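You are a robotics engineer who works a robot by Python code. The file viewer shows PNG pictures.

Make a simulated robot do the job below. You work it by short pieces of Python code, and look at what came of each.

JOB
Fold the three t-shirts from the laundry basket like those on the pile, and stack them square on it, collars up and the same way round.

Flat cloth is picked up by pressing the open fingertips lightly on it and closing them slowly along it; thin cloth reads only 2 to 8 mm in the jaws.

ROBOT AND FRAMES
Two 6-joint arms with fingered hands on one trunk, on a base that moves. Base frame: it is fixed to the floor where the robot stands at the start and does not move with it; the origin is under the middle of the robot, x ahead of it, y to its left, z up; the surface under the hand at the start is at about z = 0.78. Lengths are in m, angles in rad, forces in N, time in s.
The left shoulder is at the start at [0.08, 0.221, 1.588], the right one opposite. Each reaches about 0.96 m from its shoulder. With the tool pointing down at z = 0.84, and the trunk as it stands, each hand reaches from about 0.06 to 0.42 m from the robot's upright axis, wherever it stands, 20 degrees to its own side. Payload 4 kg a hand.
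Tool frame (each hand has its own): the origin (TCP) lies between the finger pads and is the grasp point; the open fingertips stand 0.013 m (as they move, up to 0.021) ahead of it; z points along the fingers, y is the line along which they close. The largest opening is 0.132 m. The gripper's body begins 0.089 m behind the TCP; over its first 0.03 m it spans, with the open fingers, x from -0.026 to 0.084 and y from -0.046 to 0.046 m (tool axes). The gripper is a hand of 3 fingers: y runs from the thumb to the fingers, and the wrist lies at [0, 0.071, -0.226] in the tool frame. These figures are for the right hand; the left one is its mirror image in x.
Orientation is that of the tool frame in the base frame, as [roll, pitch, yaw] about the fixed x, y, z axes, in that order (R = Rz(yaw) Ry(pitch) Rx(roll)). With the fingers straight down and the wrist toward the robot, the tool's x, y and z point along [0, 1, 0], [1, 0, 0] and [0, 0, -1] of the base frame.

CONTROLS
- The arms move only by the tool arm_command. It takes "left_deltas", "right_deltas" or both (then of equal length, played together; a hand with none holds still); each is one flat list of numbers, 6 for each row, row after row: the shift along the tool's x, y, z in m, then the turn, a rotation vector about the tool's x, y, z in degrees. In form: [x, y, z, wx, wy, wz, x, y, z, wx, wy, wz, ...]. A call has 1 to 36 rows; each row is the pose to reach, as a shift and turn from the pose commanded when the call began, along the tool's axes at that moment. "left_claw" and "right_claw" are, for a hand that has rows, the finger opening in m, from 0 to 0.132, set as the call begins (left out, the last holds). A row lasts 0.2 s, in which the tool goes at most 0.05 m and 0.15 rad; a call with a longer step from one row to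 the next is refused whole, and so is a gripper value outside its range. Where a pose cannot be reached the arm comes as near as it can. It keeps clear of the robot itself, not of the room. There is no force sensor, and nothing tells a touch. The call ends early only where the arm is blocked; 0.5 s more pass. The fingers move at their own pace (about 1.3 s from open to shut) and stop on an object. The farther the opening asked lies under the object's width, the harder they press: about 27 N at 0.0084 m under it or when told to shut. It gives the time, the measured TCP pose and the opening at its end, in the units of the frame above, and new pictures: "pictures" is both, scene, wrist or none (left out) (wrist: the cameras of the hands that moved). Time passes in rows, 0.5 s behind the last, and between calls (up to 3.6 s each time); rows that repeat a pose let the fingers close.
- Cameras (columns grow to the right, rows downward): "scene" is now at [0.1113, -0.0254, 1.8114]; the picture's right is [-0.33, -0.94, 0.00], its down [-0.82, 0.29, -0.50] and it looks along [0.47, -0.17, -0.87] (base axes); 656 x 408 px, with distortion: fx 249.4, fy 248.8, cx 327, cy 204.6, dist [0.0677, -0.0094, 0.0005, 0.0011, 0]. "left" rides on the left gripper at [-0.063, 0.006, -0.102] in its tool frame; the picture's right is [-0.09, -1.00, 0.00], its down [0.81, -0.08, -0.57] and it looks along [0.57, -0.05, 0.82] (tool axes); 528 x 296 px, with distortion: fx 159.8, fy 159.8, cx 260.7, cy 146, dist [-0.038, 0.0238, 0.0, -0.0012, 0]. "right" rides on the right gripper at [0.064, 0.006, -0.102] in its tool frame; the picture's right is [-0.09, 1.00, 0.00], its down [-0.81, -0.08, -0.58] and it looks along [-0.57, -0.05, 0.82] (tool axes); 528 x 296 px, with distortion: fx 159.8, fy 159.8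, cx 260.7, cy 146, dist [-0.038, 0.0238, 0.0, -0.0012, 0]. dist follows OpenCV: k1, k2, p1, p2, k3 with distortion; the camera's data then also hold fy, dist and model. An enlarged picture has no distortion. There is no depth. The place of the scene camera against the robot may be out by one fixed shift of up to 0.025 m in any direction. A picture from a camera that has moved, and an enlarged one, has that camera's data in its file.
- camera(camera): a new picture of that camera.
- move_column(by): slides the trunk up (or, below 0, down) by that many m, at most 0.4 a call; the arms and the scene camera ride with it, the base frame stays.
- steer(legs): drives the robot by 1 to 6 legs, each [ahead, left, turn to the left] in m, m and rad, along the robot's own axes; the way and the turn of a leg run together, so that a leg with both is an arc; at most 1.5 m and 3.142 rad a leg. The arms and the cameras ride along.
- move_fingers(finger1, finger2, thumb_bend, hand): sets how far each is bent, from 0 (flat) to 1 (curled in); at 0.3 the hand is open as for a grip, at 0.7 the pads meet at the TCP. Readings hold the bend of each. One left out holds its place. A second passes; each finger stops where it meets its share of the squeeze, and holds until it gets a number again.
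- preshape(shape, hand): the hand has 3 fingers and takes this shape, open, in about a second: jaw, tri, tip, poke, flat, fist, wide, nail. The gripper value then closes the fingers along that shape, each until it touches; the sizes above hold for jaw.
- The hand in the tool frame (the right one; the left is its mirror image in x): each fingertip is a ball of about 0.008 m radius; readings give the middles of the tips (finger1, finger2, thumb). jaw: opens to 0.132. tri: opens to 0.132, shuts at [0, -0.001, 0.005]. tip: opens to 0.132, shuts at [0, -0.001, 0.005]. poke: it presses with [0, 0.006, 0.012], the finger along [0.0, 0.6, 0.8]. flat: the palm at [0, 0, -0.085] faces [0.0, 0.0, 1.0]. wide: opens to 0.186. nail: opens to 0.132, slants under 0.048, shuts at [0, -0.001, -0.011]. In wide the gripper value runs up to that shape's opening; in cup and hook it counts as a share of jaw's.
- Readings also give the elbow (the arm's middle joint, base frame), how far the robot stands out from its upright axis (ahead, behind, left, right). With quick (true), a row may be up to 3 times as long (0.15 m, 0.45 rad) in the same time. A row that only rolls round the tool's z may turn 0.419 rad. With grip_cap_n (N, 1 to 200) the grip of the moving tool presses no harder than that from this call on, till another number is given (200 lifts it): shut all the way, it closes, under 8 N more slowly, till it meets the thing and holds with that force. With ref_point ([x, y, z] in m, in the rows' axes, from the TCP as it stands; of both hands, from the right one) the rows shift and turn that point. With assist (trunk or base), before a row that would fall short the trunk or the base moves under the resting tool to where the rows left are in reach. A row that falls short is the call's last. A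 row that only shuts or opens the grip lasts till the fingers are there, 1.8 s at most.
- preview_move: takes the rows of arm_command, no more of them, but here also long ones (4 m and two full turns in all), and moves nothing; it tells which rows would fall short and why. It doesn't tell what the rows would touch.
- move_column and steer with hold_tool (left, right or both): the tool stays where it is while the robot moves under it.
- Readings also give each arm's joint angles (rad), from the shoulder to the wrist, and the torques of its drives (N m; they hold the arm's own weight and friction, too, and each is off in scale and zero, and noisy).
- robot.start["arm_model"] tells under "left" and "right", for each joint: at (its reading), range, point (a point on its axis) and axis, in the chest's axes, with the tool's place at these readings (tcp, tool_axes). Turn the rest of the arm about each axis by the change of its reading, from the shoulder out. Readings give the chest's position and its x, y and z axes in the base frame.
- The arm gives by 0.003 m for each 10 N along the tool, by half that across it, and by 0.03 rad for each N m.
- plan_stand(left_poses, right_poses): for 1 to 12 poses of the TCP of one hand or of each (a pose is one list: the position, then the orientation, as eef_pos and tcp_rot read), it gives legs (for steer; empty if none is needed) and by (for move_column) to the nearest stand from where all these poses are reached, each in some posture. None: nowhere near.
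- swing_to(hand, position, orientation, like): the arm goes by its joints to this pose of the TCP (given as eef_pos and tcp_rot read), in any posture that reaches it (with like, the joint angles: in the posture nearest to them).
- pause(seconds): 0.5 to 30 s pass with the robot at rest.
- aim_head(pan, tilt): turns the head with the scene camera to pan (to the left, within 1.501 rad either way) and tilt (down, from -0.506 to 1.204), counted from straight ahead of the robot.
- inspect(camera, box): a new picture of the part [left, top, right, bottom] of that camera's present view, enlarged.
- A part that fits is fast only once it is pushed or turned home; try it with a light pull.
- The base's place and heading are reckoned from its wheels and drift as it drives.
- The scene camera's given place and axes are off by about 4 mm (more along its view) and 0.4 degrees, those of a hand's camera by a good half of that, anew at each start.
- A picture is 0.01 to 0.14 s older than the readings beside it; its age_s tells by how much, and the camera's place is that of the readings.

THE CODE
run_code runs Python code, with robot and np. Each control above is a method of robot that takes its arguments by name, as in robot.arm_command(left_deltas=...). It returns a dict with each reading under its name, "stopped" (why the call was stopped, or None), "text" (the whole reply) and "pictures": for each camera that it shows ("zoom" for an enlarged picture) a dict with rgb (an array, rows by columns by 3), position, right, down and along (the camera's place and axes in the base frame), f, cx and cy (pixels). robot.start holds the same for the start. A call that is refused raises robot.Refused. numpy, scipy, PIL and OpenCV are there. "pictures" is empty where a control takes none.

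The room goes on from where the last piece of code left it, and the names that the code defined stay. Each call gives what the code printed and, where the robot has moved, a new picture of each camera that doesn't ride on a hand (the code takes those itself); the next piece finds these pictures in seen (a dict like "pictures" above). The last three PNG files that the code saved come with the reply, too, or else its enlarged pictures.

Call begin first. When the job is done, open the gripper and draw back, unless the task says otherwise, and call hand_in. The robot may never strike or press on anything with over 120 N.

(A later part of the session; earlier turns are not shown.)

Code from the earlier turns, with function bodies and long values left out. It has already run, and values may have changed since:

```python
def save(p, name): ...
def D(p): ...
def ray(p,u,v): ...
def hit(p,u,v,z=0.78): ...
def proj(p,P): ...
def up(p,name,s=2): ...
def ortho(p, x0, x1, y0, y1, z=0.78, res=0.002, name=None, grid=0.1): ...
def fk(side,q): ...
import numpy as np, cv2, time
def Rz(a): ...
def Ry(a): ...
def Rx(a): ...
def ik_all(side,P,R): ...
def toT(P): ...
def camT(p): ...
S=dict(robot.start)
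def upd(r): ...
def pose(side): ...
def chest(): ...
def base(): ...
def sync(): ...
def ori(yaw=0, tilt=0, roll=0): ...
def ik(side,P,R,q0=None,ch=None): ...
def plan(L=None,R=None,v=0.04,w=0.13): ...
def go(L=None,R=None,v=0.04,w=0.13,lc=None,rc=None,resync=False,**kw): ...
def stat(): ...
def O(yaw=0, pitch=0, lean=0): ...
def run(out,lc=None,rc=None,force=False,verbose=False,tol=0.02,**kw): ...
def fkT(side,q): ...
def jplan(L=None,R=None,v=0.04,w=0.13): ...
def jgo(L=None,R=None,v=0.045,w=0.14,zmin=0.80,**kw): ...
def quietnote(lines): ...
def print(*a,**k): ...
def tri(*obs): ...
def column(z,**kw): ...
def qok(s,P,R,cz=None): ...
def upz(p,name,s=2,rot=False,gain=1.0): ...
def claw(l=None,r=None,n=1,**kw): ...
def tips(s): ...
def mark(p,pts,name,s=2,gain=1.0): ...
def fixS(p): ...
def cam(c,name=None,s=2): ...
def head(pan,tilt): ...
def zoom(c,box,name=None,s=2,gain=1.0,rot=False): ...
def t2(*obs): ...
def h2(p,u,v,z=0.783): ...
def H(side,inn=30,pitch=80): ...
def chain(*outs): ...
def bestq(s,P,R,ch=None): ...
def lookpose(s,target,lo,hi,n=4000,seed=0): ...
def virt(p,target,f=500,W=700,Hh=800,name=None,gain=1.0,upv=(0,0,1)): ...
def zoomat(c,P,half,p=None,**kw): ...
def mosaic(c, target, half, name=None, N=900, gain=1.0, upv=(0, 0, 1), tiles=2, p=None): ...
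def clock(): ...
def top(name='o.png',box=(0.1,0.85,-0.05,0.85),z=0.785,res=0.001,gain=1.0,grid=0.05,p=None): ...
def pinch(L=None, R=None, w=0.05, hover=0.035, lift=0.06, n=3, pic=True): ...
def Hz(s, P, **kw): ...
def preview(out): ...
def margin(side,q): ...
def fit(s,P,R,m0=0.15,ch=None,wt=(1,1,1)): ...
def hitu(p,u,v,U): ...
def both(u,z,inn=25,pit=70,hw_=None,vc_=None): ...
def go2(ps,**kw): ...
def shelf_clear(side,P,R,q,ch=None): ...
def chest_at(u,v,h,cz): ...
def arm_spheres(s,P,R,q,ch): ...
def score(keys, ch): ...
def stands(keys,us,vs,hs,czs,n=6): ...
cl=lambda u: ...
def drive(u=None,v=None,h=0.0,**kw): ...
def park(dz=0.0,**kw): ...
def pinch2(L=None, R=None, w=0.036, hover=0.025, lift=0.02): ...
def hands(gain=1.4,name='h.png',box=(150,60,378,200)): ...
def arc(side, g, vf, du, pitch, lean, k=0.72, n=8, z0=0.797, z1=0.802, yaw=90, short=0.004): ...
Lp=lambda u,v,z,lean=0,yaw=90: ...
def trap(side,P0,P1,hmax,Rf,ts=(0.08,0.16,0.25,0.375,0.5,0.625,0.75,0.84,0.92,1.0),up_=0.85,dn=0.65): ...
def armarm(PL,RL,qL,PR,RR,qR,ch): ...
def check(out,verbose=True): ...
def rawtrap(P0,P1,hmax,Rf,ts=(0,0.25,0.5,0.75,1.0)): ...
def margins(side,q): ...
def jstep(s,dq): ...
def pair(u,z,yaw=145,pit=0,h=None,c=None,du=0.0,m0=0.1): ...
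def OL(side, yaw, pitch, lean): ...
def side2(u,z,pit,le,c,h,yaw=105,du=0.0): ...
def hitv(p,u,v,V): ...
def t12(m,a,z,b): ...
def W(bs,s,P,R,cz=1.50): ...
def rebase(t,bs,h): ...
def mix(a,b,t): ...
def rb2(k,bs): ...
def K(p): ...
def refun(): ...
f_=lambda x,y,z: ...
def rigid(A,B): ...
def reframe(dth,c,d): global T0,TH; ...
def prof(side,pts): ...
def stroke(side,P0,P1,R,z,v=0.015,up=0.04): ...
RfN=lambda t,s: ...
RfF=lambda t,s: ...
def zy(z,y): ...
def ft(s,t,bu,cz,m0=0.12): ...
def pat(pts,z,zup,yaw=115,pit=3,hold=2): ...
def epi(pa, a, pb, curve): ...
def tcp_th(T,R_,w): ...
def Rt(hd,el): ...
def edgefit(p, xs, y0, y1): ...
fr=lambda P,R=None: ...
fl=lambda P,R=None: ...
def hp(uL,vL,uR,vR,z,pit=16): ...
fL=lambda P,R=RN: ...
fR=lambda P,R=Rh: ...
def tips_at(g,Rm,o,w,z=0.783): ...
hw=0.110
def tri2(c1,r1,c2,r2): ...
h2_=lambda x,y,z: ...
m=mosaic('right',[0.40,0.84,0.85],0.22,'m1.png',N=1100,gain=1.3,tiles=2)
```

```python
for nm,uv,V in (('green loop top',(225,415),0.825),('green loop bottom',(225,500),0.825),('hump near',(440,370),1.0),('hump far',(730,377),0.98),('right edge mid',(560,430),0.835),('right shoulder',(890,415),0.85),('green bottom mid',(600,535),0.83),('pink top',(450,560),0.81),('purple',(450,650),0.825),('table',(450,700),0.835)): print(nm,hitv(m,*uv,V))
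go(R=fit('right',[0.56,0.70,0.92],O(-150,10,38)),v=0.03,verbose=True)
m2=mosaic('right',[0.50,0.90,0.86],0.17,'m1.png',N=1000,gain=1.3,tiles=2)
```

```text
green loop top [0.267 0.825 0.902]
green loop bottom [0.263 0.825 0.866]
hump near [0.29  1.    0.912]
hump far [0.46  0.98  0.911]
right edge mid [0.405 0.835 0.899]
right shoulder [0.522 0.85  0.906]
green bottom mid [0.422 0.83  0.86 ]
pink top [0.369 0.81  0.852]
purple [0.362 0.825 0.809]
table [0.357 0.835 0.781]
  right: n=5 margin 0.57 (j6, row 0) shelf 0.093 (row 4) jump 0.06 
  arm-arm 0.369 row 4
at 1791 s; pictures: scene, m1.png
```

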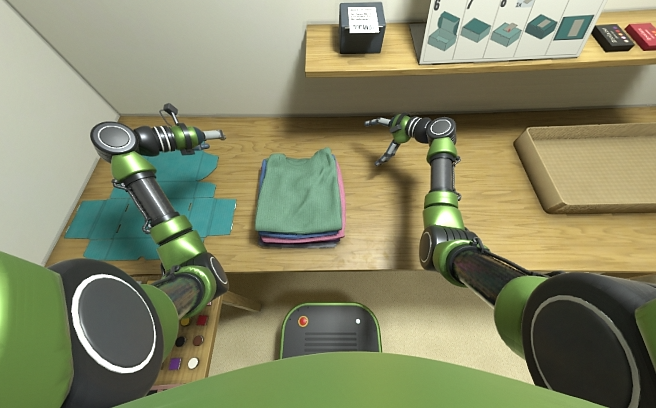

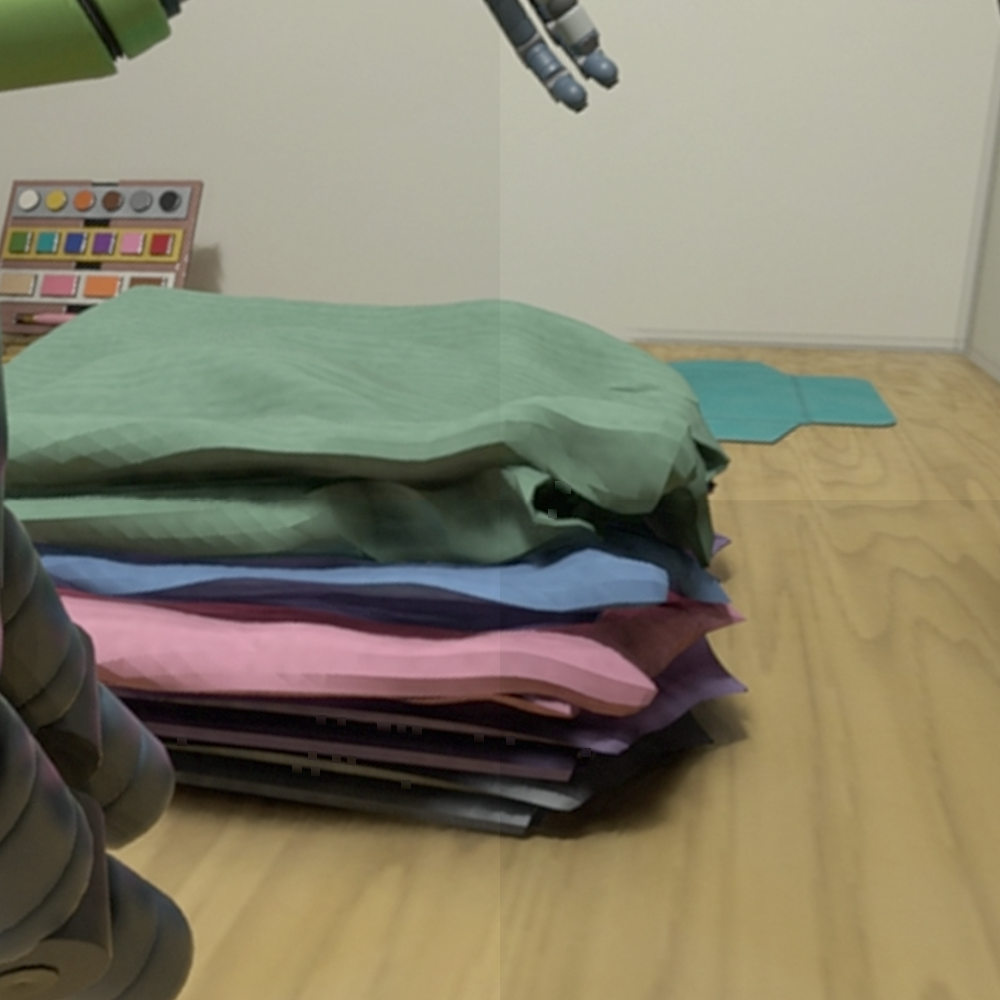

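```python
go(R=fit('right',[0.44,0.68,0.99],O(-120,20,10)),v=0.045,rc=0.02)
drive(-0.16,0.85,0)
jgo(L=fit('left',[0.30,1.07,0.97],O(115,5)),R=fit('right',[0.30,0.84,0.97],O(-115,5)),lc=0.02,rc=0.02)
pat([((0.268,1.062),(0.270,0.848)),((0.37,1.068),(0.37,0.850)),((0.485,1.062),(0.495,0.860))],0.877,0.945)
go(L=fit('left',[0.33,1.24,1.02],O(110,25)),R=fit('right',[0.42,0.67,0.97],O(-135,10,20)),v=0.045)
go(R=fit('right',[0.48,0.65,0.89],O(-150,0,38)),v=0.03,rc=0.13)
m=mosaic('right',[0.40,0.84,0.85],0.22,'m1.png',N=1100,gain=1.3,tiles=2)
zt=top(gain=1.0,box=(0.15,0.68,0.72,1.20),z=0.885,res=0.0006)
```

```text
(0.268, 1.062) [np.float64(-0.0028), np.float64(-0.0016)]
(0.37, 1.068) [np.float64(-0.0048), np.float64(-0.0012)]
(0.485, 1.062) [np.float64(-0.0035), np.float64(-0.0028)]
at 1812 s; pictures: scene, m1.png, o.png
```

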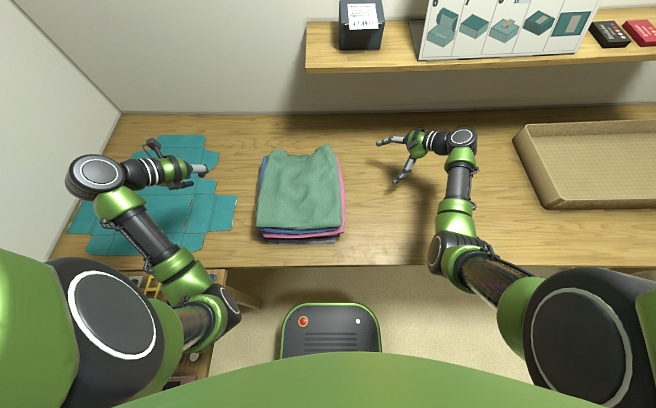

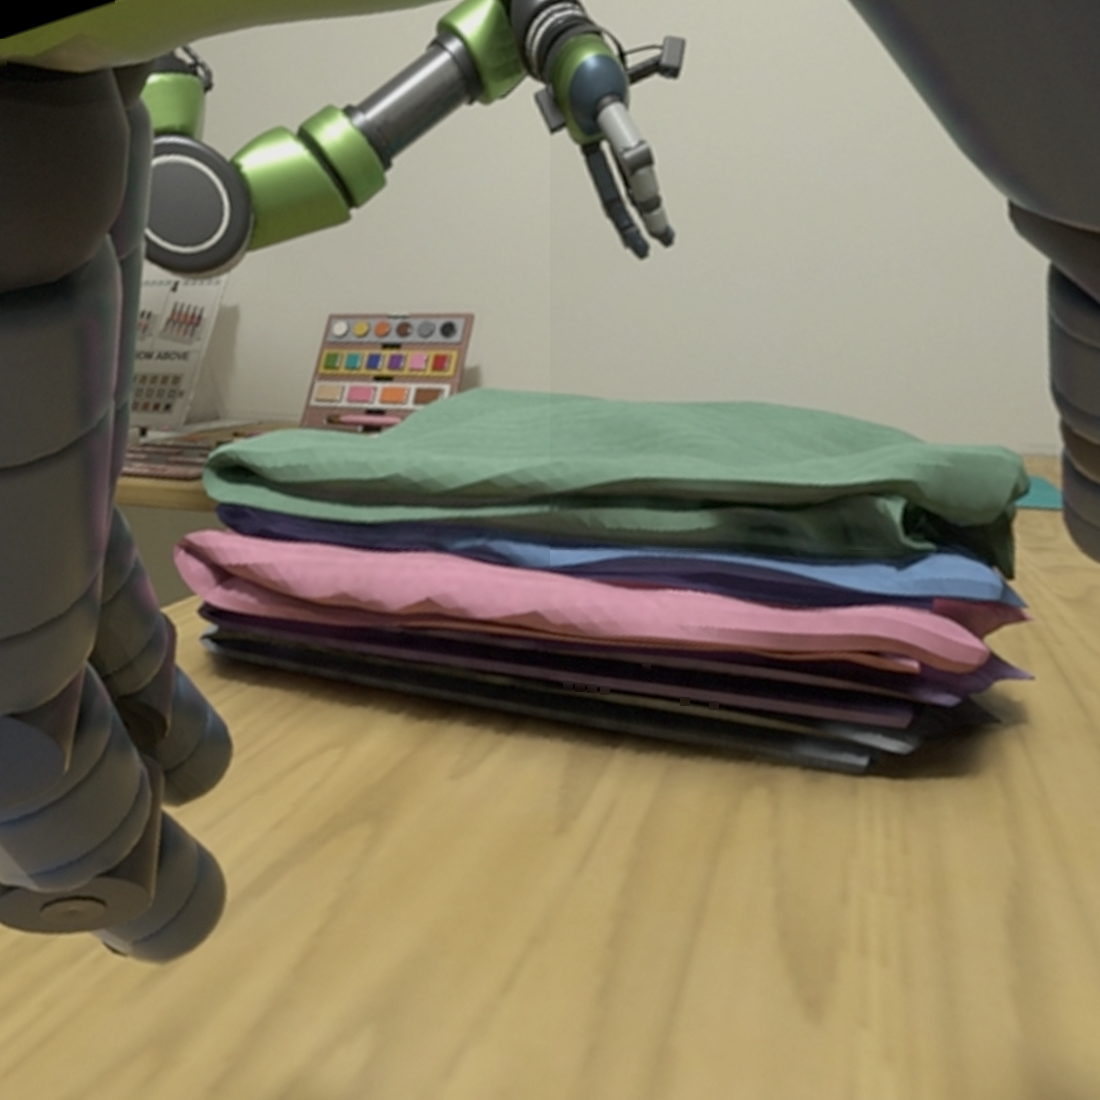

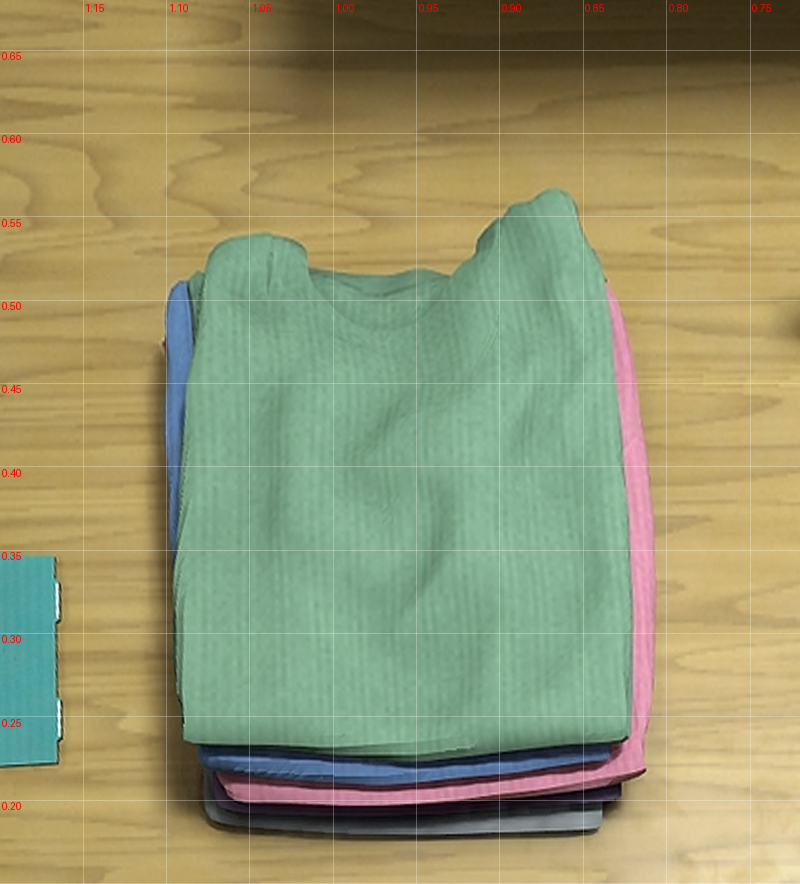

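```python
go(R=fit('right',[0.42,0.62,0.98],O(-120,20,10)),v=0.045,rc=0.04)
drive(-0.08,0.85,0)
go(L=fit('left',[0.50,1.26,0.95],O(140,10,-30),m0=0.1),v=0.04,lc=0.13,verbose=True)
go(L=fit('left',[0.53,1.26,0.90],O(150,5,-38),m0=0.1),v=0.03,verbose=True)
m=mosaic('left',[0.42,1.08,0.85],0.21,'m1.png',N=1100,gain=1.3,tiles=2); stat()
```

```text
left: n=7 margin 0.19 (j5, row 0) shelf 0.038 (row 0) jump 0.12 
  arm-arm 0.359 row 0 
  left: n=2 margin 0.45 (j5, row 0) shelf 0.146 (row 1) jump 0.22 
  arm-arm 0.385 row 0 
left [0.5342 1.2595 0.8984] err [ 0.0042 -0.0005 -0.0016] ang 0.008 w 0.1295 q [ 0.66  0.55  0.    1.    1.2  -1.5   2.14]
right [0.504  0.6217 0.9776] err [ 0.0006  0.0006 -0.0014] ang 0.001 w 0.0407 q [ 0.26  0.13  0.    1.95  0.89 -1.49  2.  ]
base [-0.076  0.853  0.003] chest z 1.4002 t 1819.8
at 1820 s; pictures: scene, m1.png
```

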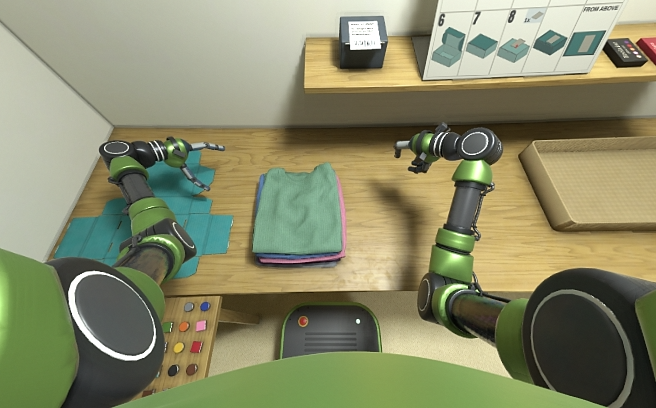

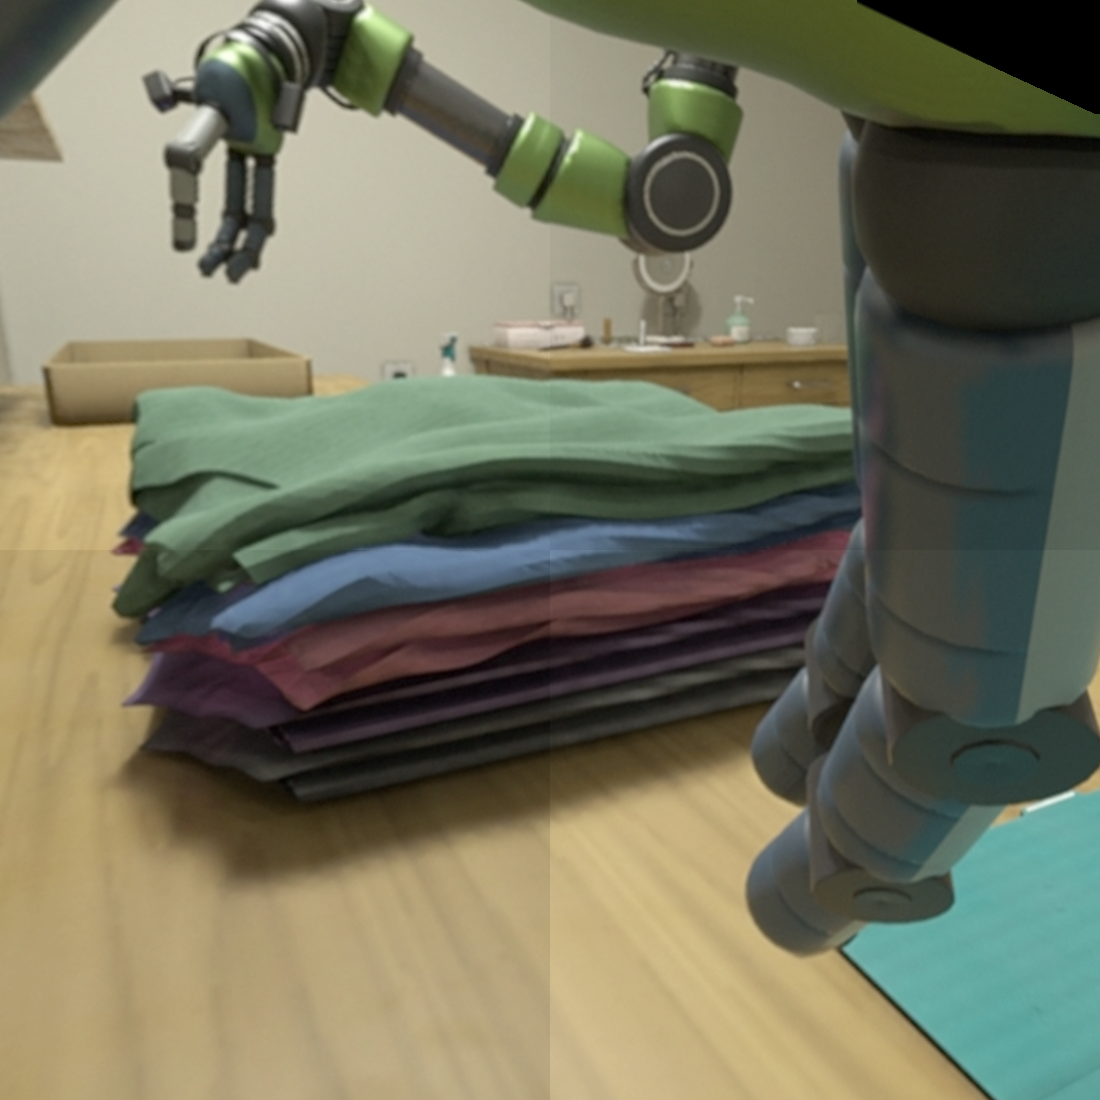

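```python
best=None
for yaw,pit,le in ((130,15,-35),(120,15,-30),(140,20,-35),(110,15,-25)):
    t=fit('left',[0.67,1.16,0.91],O(yaw,pit,le),m0=0.1); q,mm=bestq('left',*t); print(yaw,pit,le,t[1][:,2].round(2),None if q is None else q.round(2),mm)
go(L=[fit('left',[0.60,1.24,0.92],O(140,12,-36),m0=0.1),fit('left',[0.67,1.17,0.91],O(130,18,-35),m0=0.1)],v=0.035,verbose=True)
pl=cam('left','l.png')
m=mosaic('left',[0.53,0.96,0.85],0.17,'m1.png',N=1100,gain=1.4,tiles=2,p=pl); stat()
```

```text
130 15 -35 [ 0.26 -0.55 -0.79] [ 0.41  0.79  0.    0.54  1.39 -1.28  1.6 ] 0.5038895579120737
120 15 -30 [ 0.26 -0.48 -0.84] [ 0.4   0.81  0.    0.54  1.32 -1.36  1.46] 0.5040508137947157
140 20 -35 [ 0.34 -0.54 -0.77] [ 0.41  0.64  0.    0.81  1.39 -1.13  1.8 ] 0.7769447499640959
110 15 -25 [ 0.26 -0.41 -0.88] [ 0.38  0.83  0.    0.54  1.22 -1.43  1.33] 0.5068583699721688
  left: n=6 margin 0.55 (j5, row 0) shelf 0.133 (row 5) jump 0.13 
  arm-arm 0.387 row 5 
left [0.6715 1.1686 0.9104] err [ 0.0015 -0.0014  0.0004] ang 0.004 w 0.1295 q [ 0.43  0.74  0.    0.65  1.4  -1.27  1.62]
right [0.5041 0.6215 0.9774] err [ 0.0008  0.0003 -0.0016] ang 0.001 w 0.0407 q [ 0.26  0.13  0.    1.95  0.89 -1.49  2.  ]
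base [-0.076  0.853  0.003] chest z 1.399 t 1821.6
at 1822 s; pictures: scene, l.png, m1.png
```

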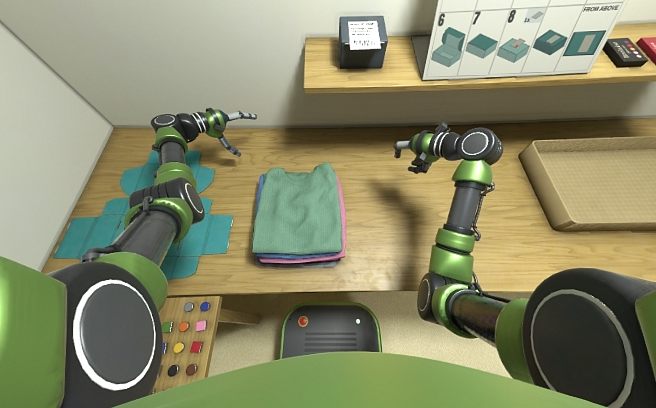

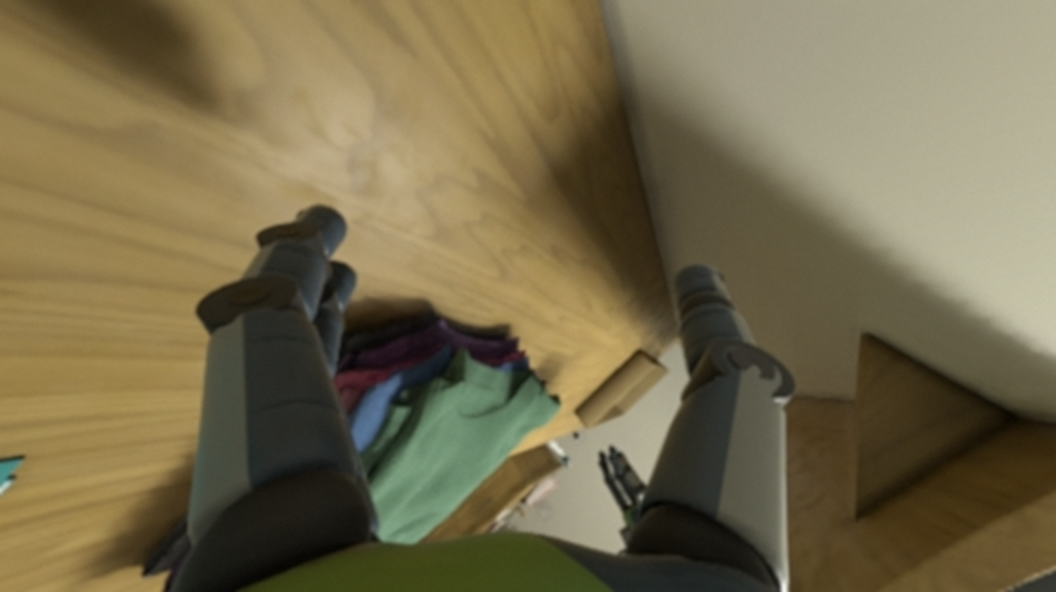

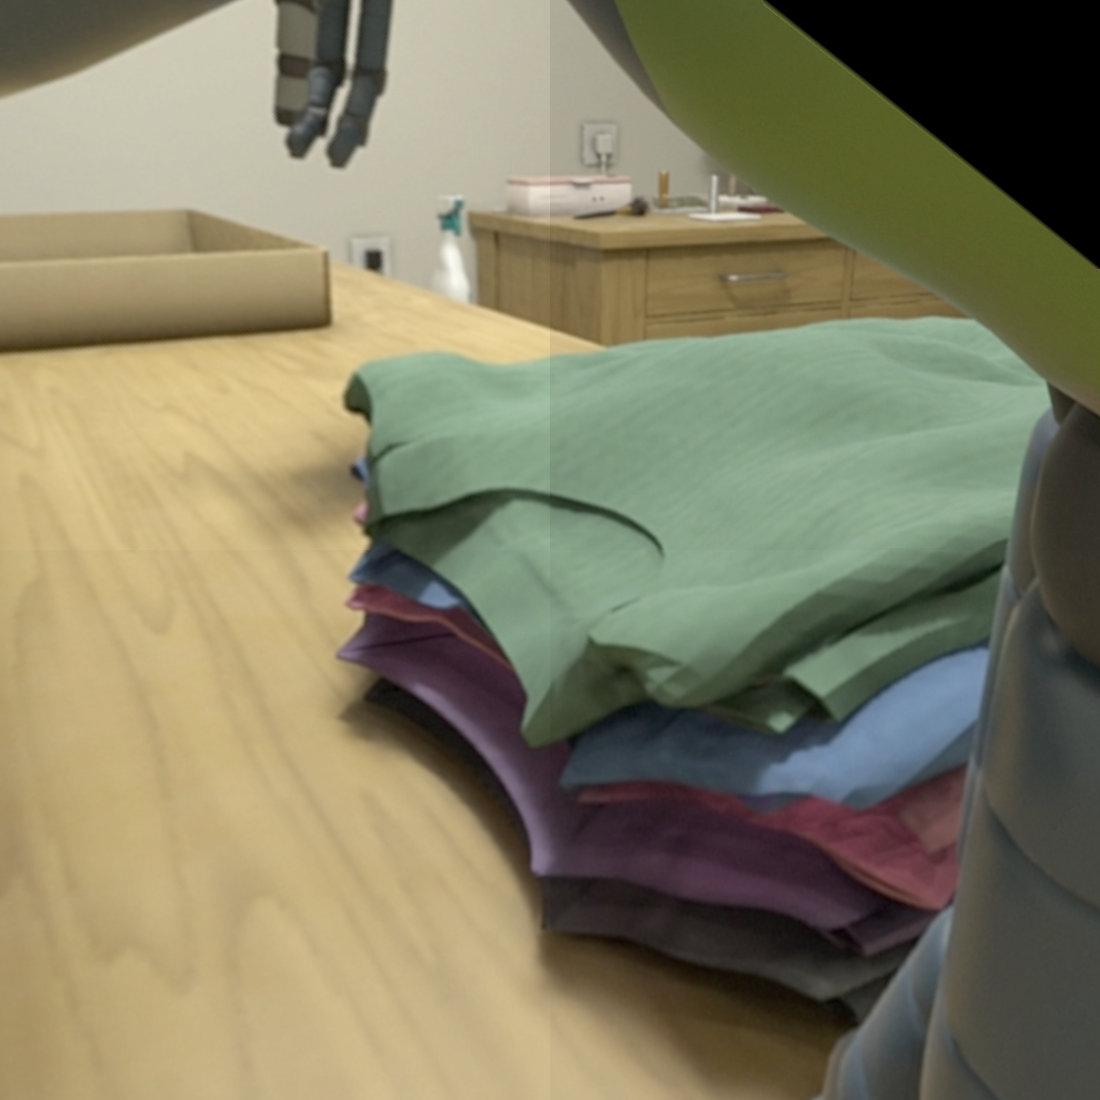

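```python
go(L=[fit('left',[0.58,1.22,0.97],O(130,15,-20),m0=0.1),fit('left',[0.46,1.14,0.98],O(115,8),m0=0.1)],v=0.045,lc=0.03,verbose=True)
drive(-0.14,0.85,0)
go(L=fit('left',[0.42,1.06,0.96],O(115,5)),R=fit('right',[0.48,0.84,0.96],O(-115,5)),v=0.045,lc=0.03,rc=0.02,verbose=True)
pat([((0.44,1.03),(0.515,0.858))],0.870,0.945)
pat([((0.36,1.02),(0.44,0.86))],0.873,0.945)
pat([((0.29,1.02),(0.32,0.87))],0.876,0.945,yaw=105)
zt=top(gain=1.0,box=(0.15,0.68,0.72,1.20),z=0.885,res=0.0006); stat()
```

```text
left: n=7 margin 0.18 (j5, row 6) shelf 0.045 (row 6) jump 0.23 
  arm-arm 0.340 row 6 
  left: n=5 margin 0.20 (j5, row 0) shelf 0.088 (row 4) jump 0.04 
  right: n=5 margin 0.55 (j5, row 0) shelf 0.079 (row 4) jump 0.12 
  arm-arm 0.128 row 4 
(0.44, 1.03) [np.float64(0.002), np.float64(0.0034)]
(0.36, 1.02) [np.float64(0.0009), np.float64(0.0015)]
(0.29, 1.02) [np.float64(0.0026), np.float64(0.002)]
left [0.2872 1.0183 0.9434] err [-0.0028 -0.0017 -0.0016] ang 0.004 w 0.0299 q [ 0.05 -0.09  0.    2.21  0.71 -1.82  2.05]
right [0.319  0.8679 0.9477] err [-0.001  -0.0021  0.0027] ang 0.007 w 0.0204 q [-0.46  0.09  0.    2.01  0.48 -1.56  2.4 ]
base [-0.139  0.852  0.003] chest z 1.399 t 1839.8
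at 1840 s; pictures: scene, o.png
```

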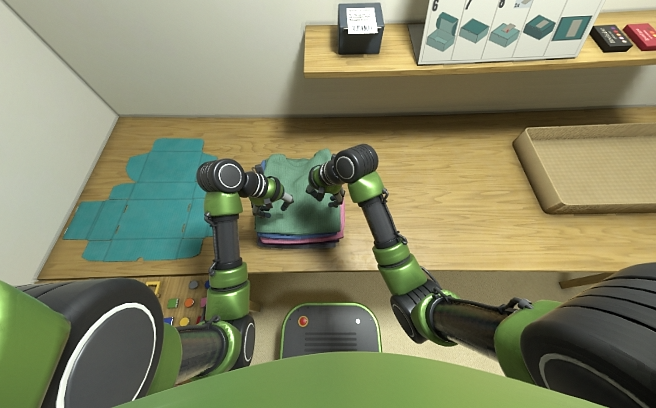

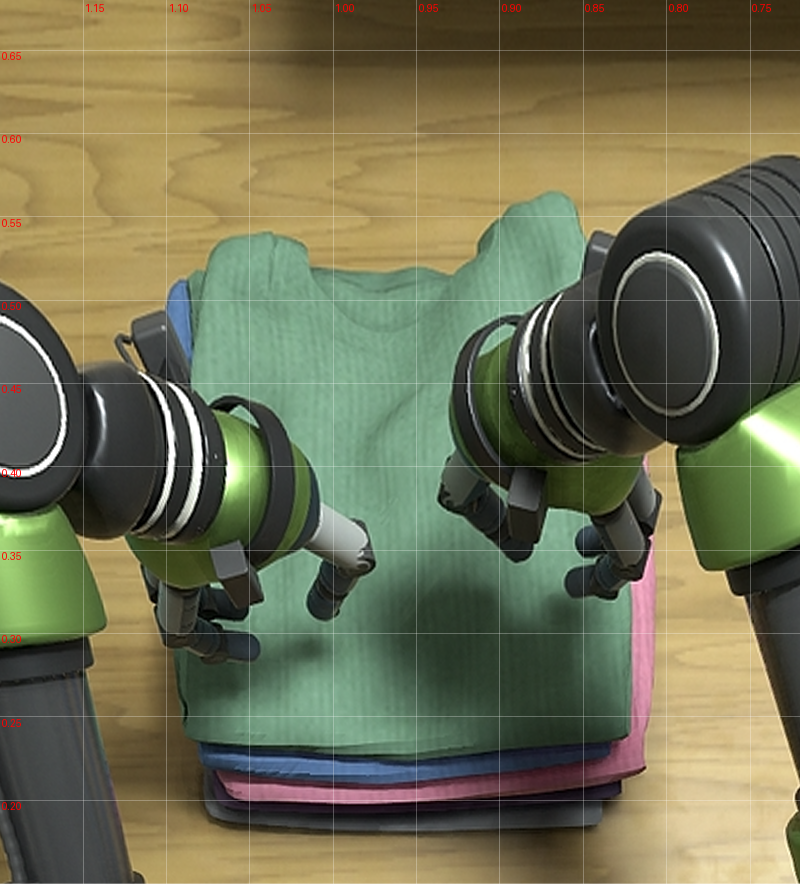

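```python
go(L=fit('left',[0.33,1.25,1.03],O(105,30)),v=0.045)
for pu,pv in ((0.30,0.945),(0.38,0.95),(0.44,0.94)):
    f=lambda zz:fit('right',[pu,pv,zz],O(-105,3),m0=0.08)
    go(R=[f(0.945),f(0.897),f(0.882),None,None],v=[0.04,0.02,0.006,0.01,0.01],rc=0.03)
    print(pu,round(pose('right')[0][2]-0.882,4))
    go(R=f(0.945),v=0.03)
go(R=fit('right',[0.43,0.67,0.98],O(-135,10,20)),v=0.045)
go(R=fit('right',[0.48,0.65,0.89],O(-150,0,38)),v=0.03,rc=0.13)
m=mosaic('right',[0.40,0.84,0.85],0.22,'m1.png',N=1100,gain=1.3,tiles=2)
zt=top(gain=1.0,box=(0.15,0.68,0.72,1.20),z=0.885,res=0.0006)
```

```text
0.3 0.002
0.38 0.0012
0.44 0.0016
at 1856 s; pictures: scene, m1.png, o.png
```

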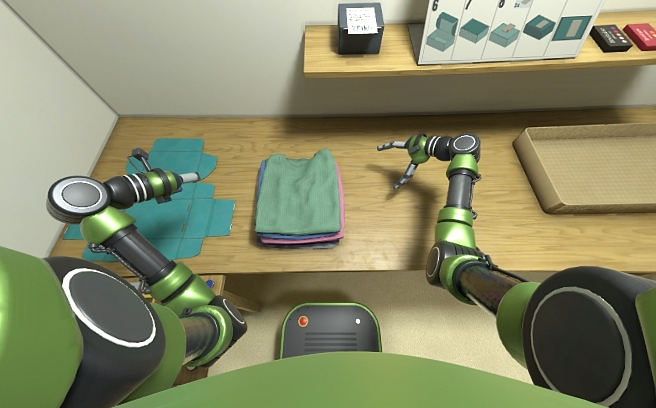

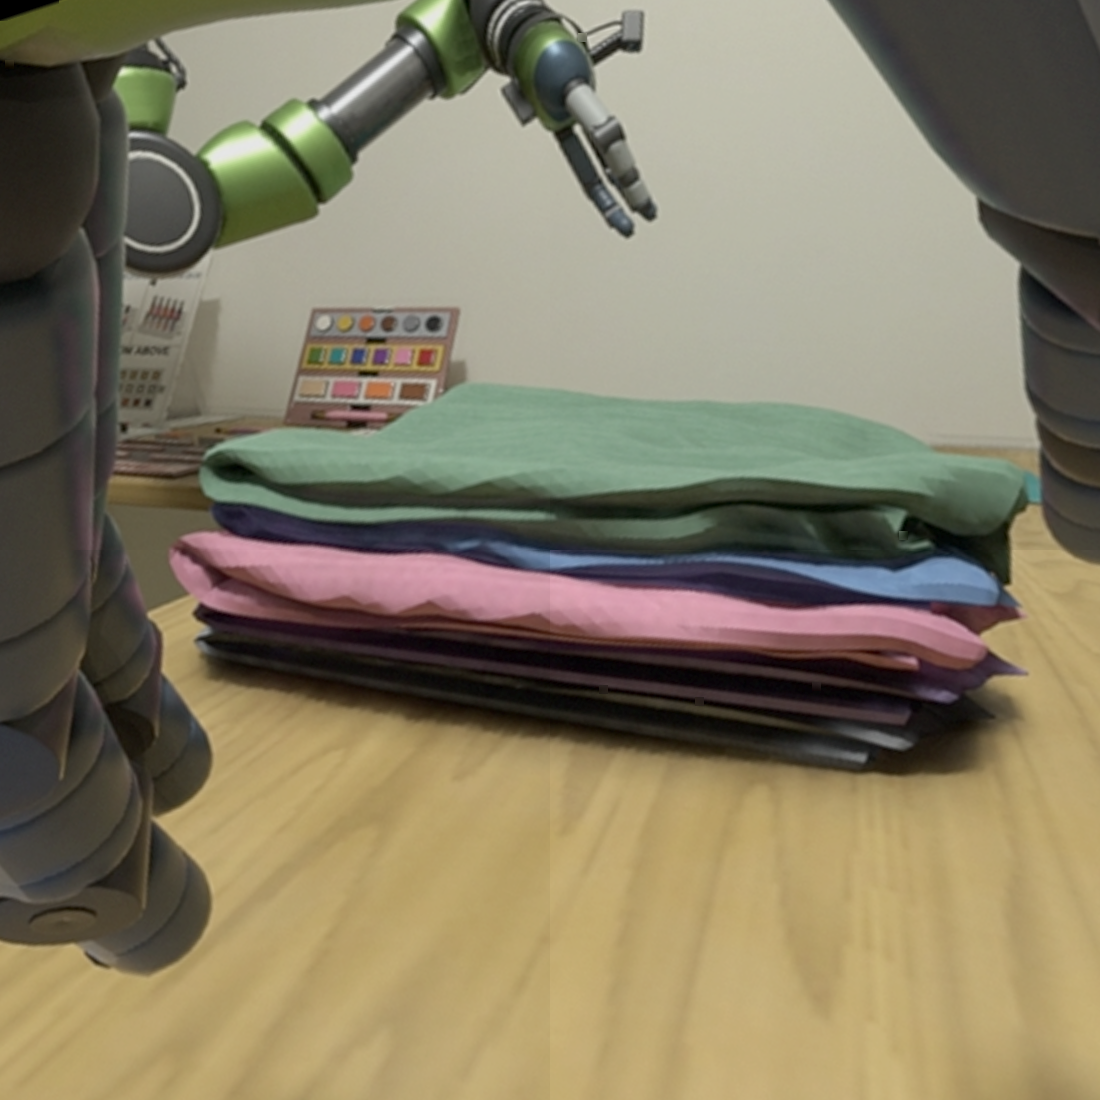

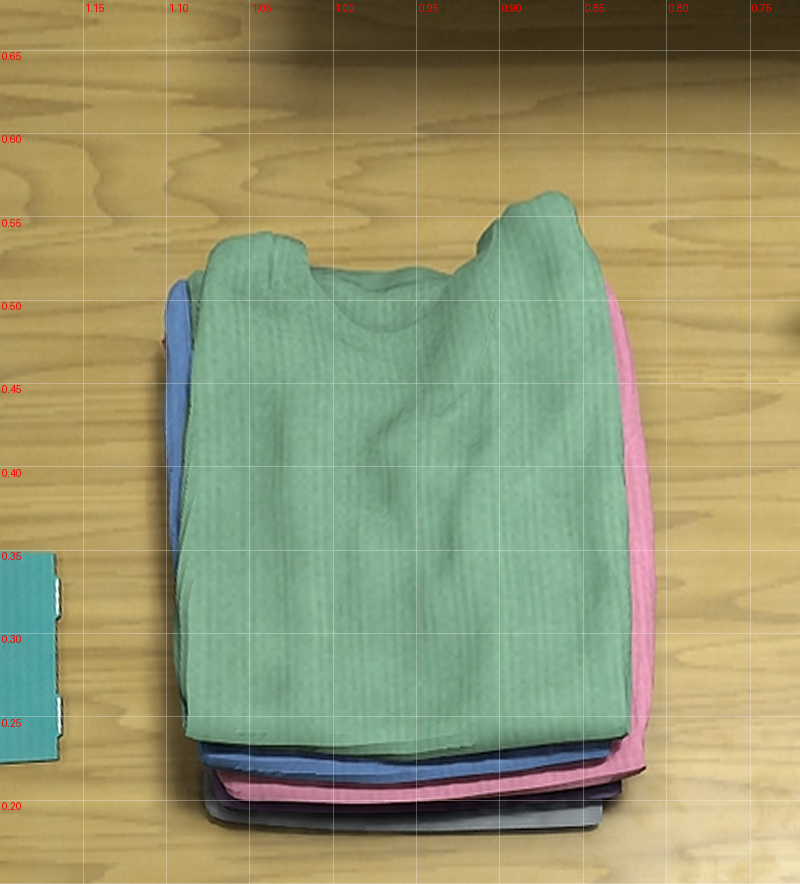

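```python
go(R=fit('right',[0.38,0.58,1.02],O(-110,30,10)),v=0.045,rc=0.13,lc=None)
claw(0.13,0.13,n=2)
drive(-0.40,0.55,0); column(1.55); park()
p=head(0,0.95); upd(robot.pause(seconds=2))
p=cam('scene'); up(p,'s.png')
from PIL import Image
Image.fromarray(robot.start['pictures']['scene']['rgb']).resize((1312,816)).save('start.png')
z1=zoom('scene',[195,165,305,255],'z1.png',gain=1.1); stat(); clock()
```

```text
left [0.0014 1.0421 1.1299] err [-0.0001  0.0014 -0.0005] ang 0.002 w 0.1299 q [ 1.18 -0.12  0.    2.06  1.14 -1.87  0.58]
right [0.0049 0.0395 1.1296] err [ 0.0004 -0.0012 -0.0008] ang 0.004 w 0.1311 q [ 1.18 -0.12  0.    2.06  1.14 -1.88  0.59]
base [-0.4    0.542  0.004] chest z 1.5494 t 1870.0
wall 27282 sim 1870.0 13:23
at 1870 s; pictures: scene, s.png, start.png, z1.png
```

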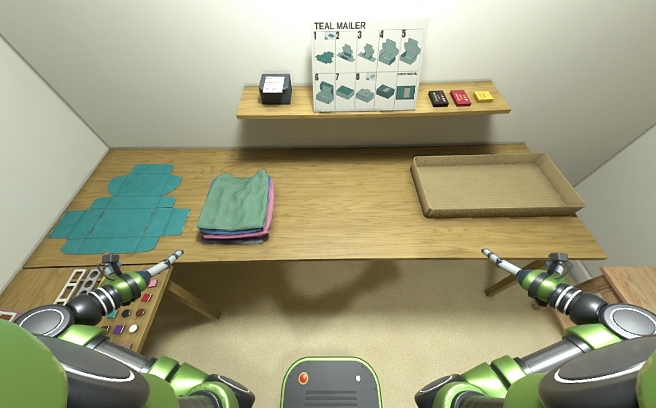

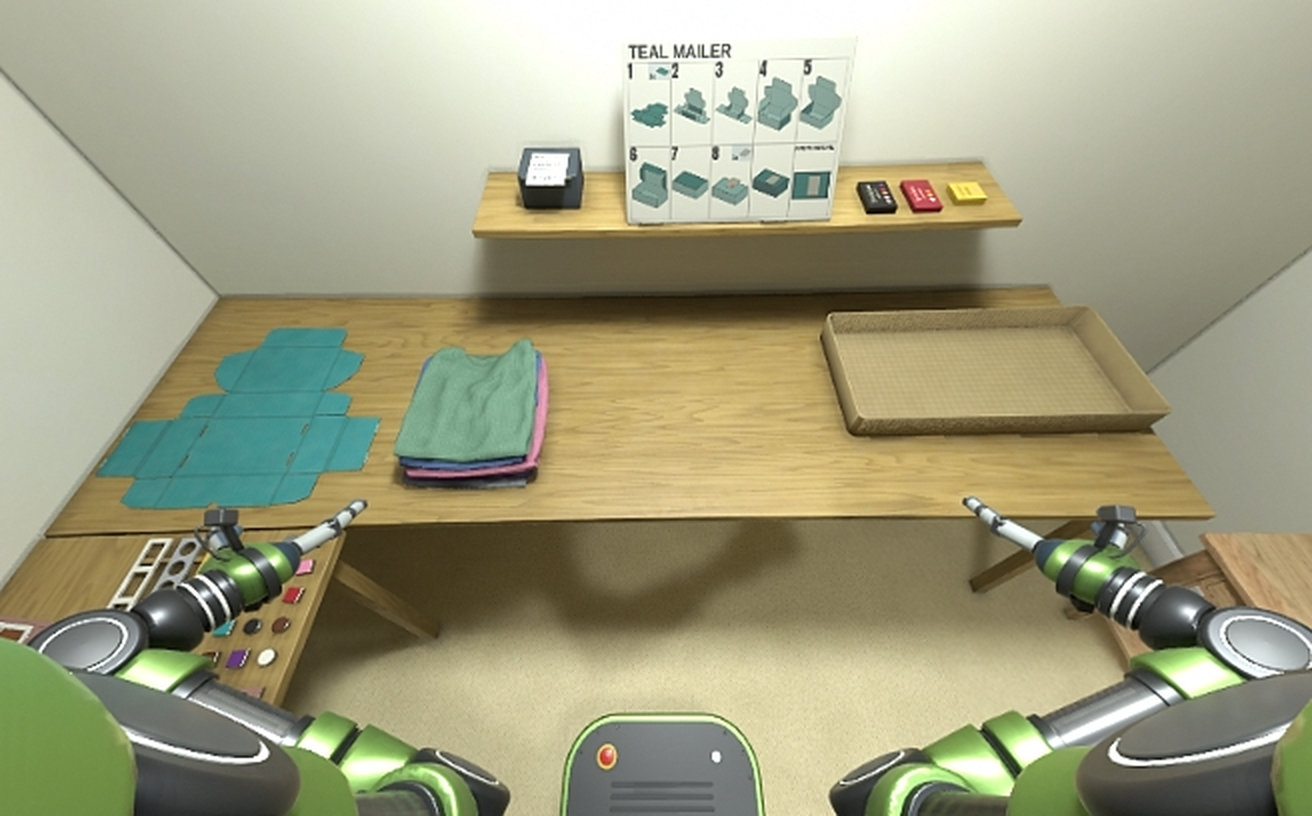

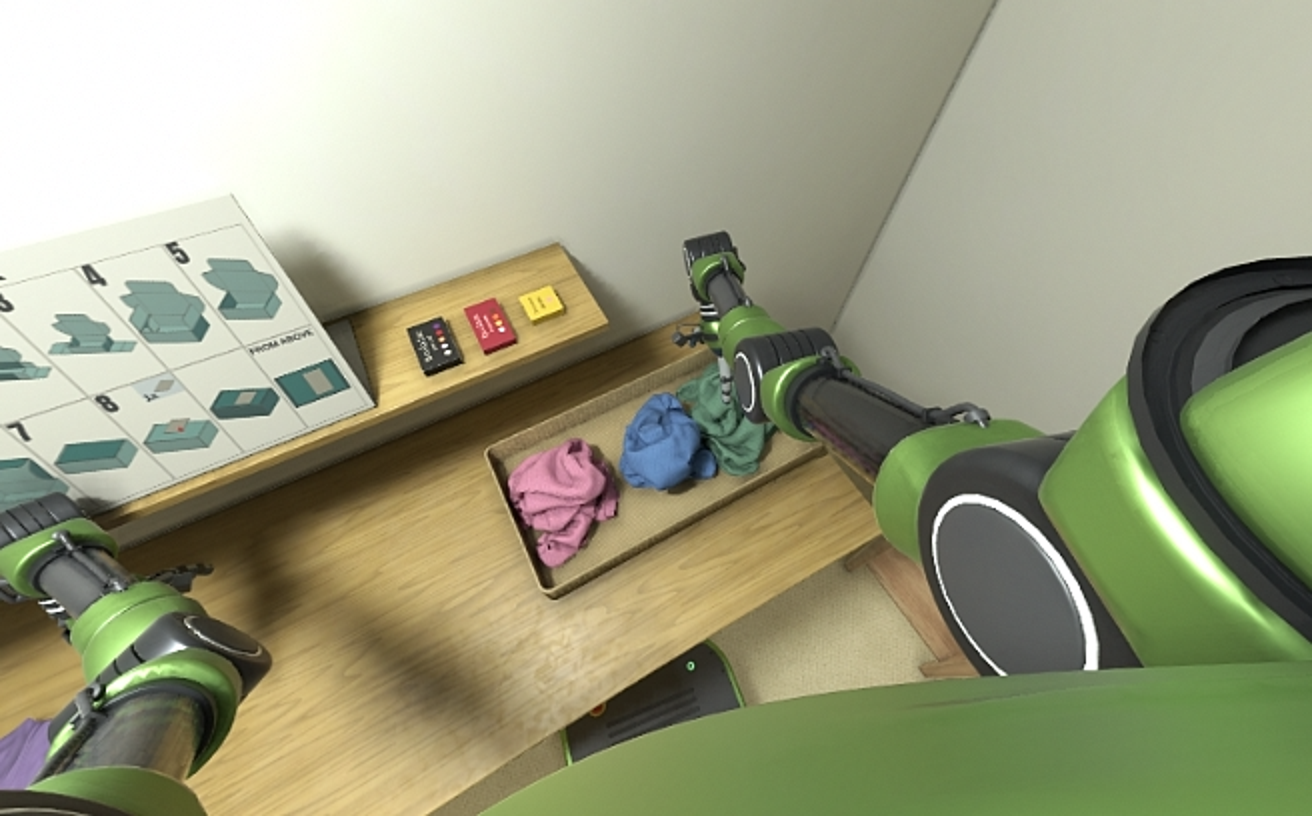

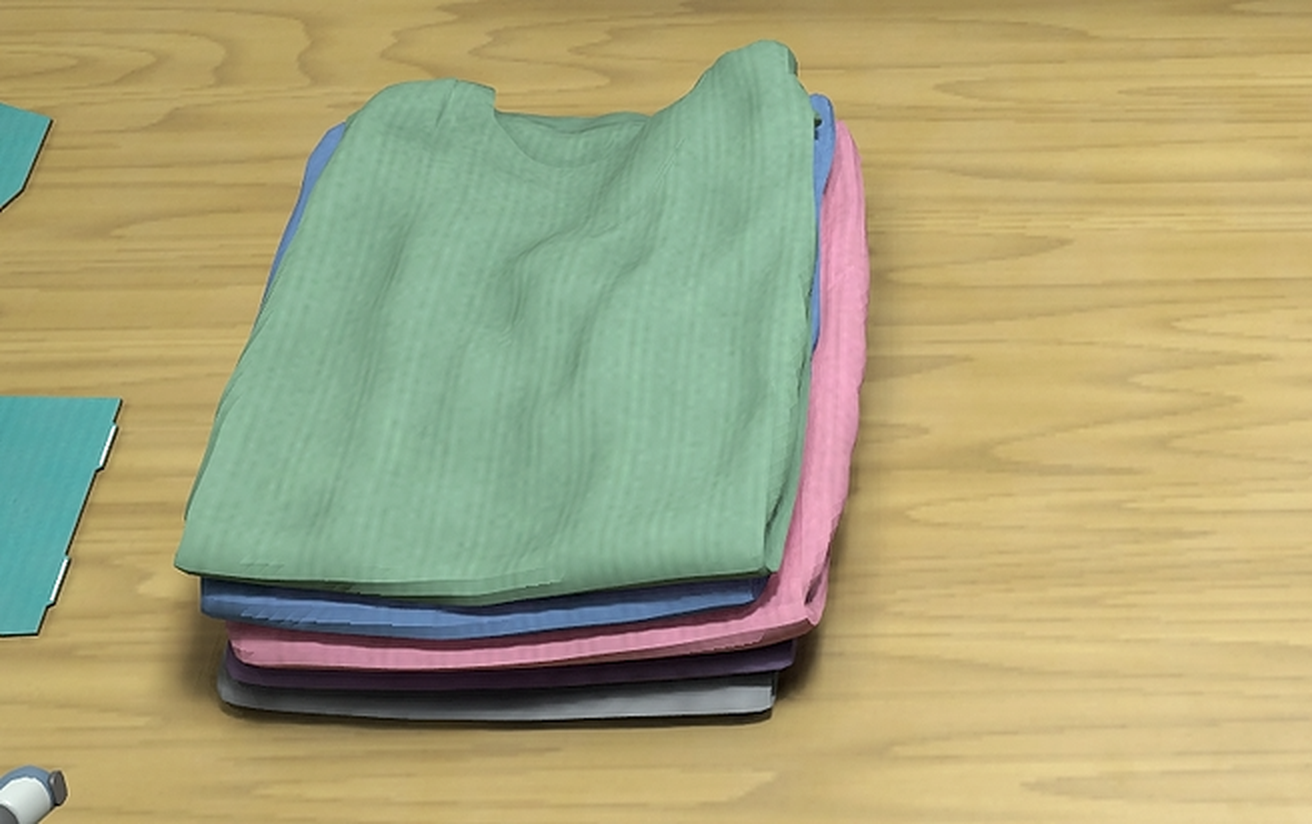

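```python
ps=robot.start['pictures']['scene']
def rel(p,corner,edge,pts):
    c=hit(p,corner[0]/2,corner[1]/2,0.78); e=hit(p,edge[0]/2,edge[1]/2,0.78); ev=(e-c)/np.linalg.norm(e-c); eu=np.array([ev[1],-ev[0],0])
    return [np.round([(hit(p,x/2,y/2,0.86)-c)@eu,(hit(p,x/2,y/2,0.86)-c)@ev],3) for x,y in pts]
try:
    q=dict(p); q.update({k:np.array(ps[k],float) for k in('position','right','down','along')})
    for k in list(q):
        if k not in ps and k not in('rgb',): print('extra',k)
    print('start',rel(q,(882,533),(450,797),[(552,595),(487,449)]))
except Exception as e: print('err',e)
print('now',rel(p,(1213,515),(500,520),[(860,421),(827,313)]))
```

```text
start [array([0.184, 0.641]), array([0.518, 0.651])]
now [array([0.185, 0.671]), array([0.525, 0.67 ])]
at 1870 s; pictures: none, as the robot has not moved
```

Request:
hand_in()

```text
Handed in.
```

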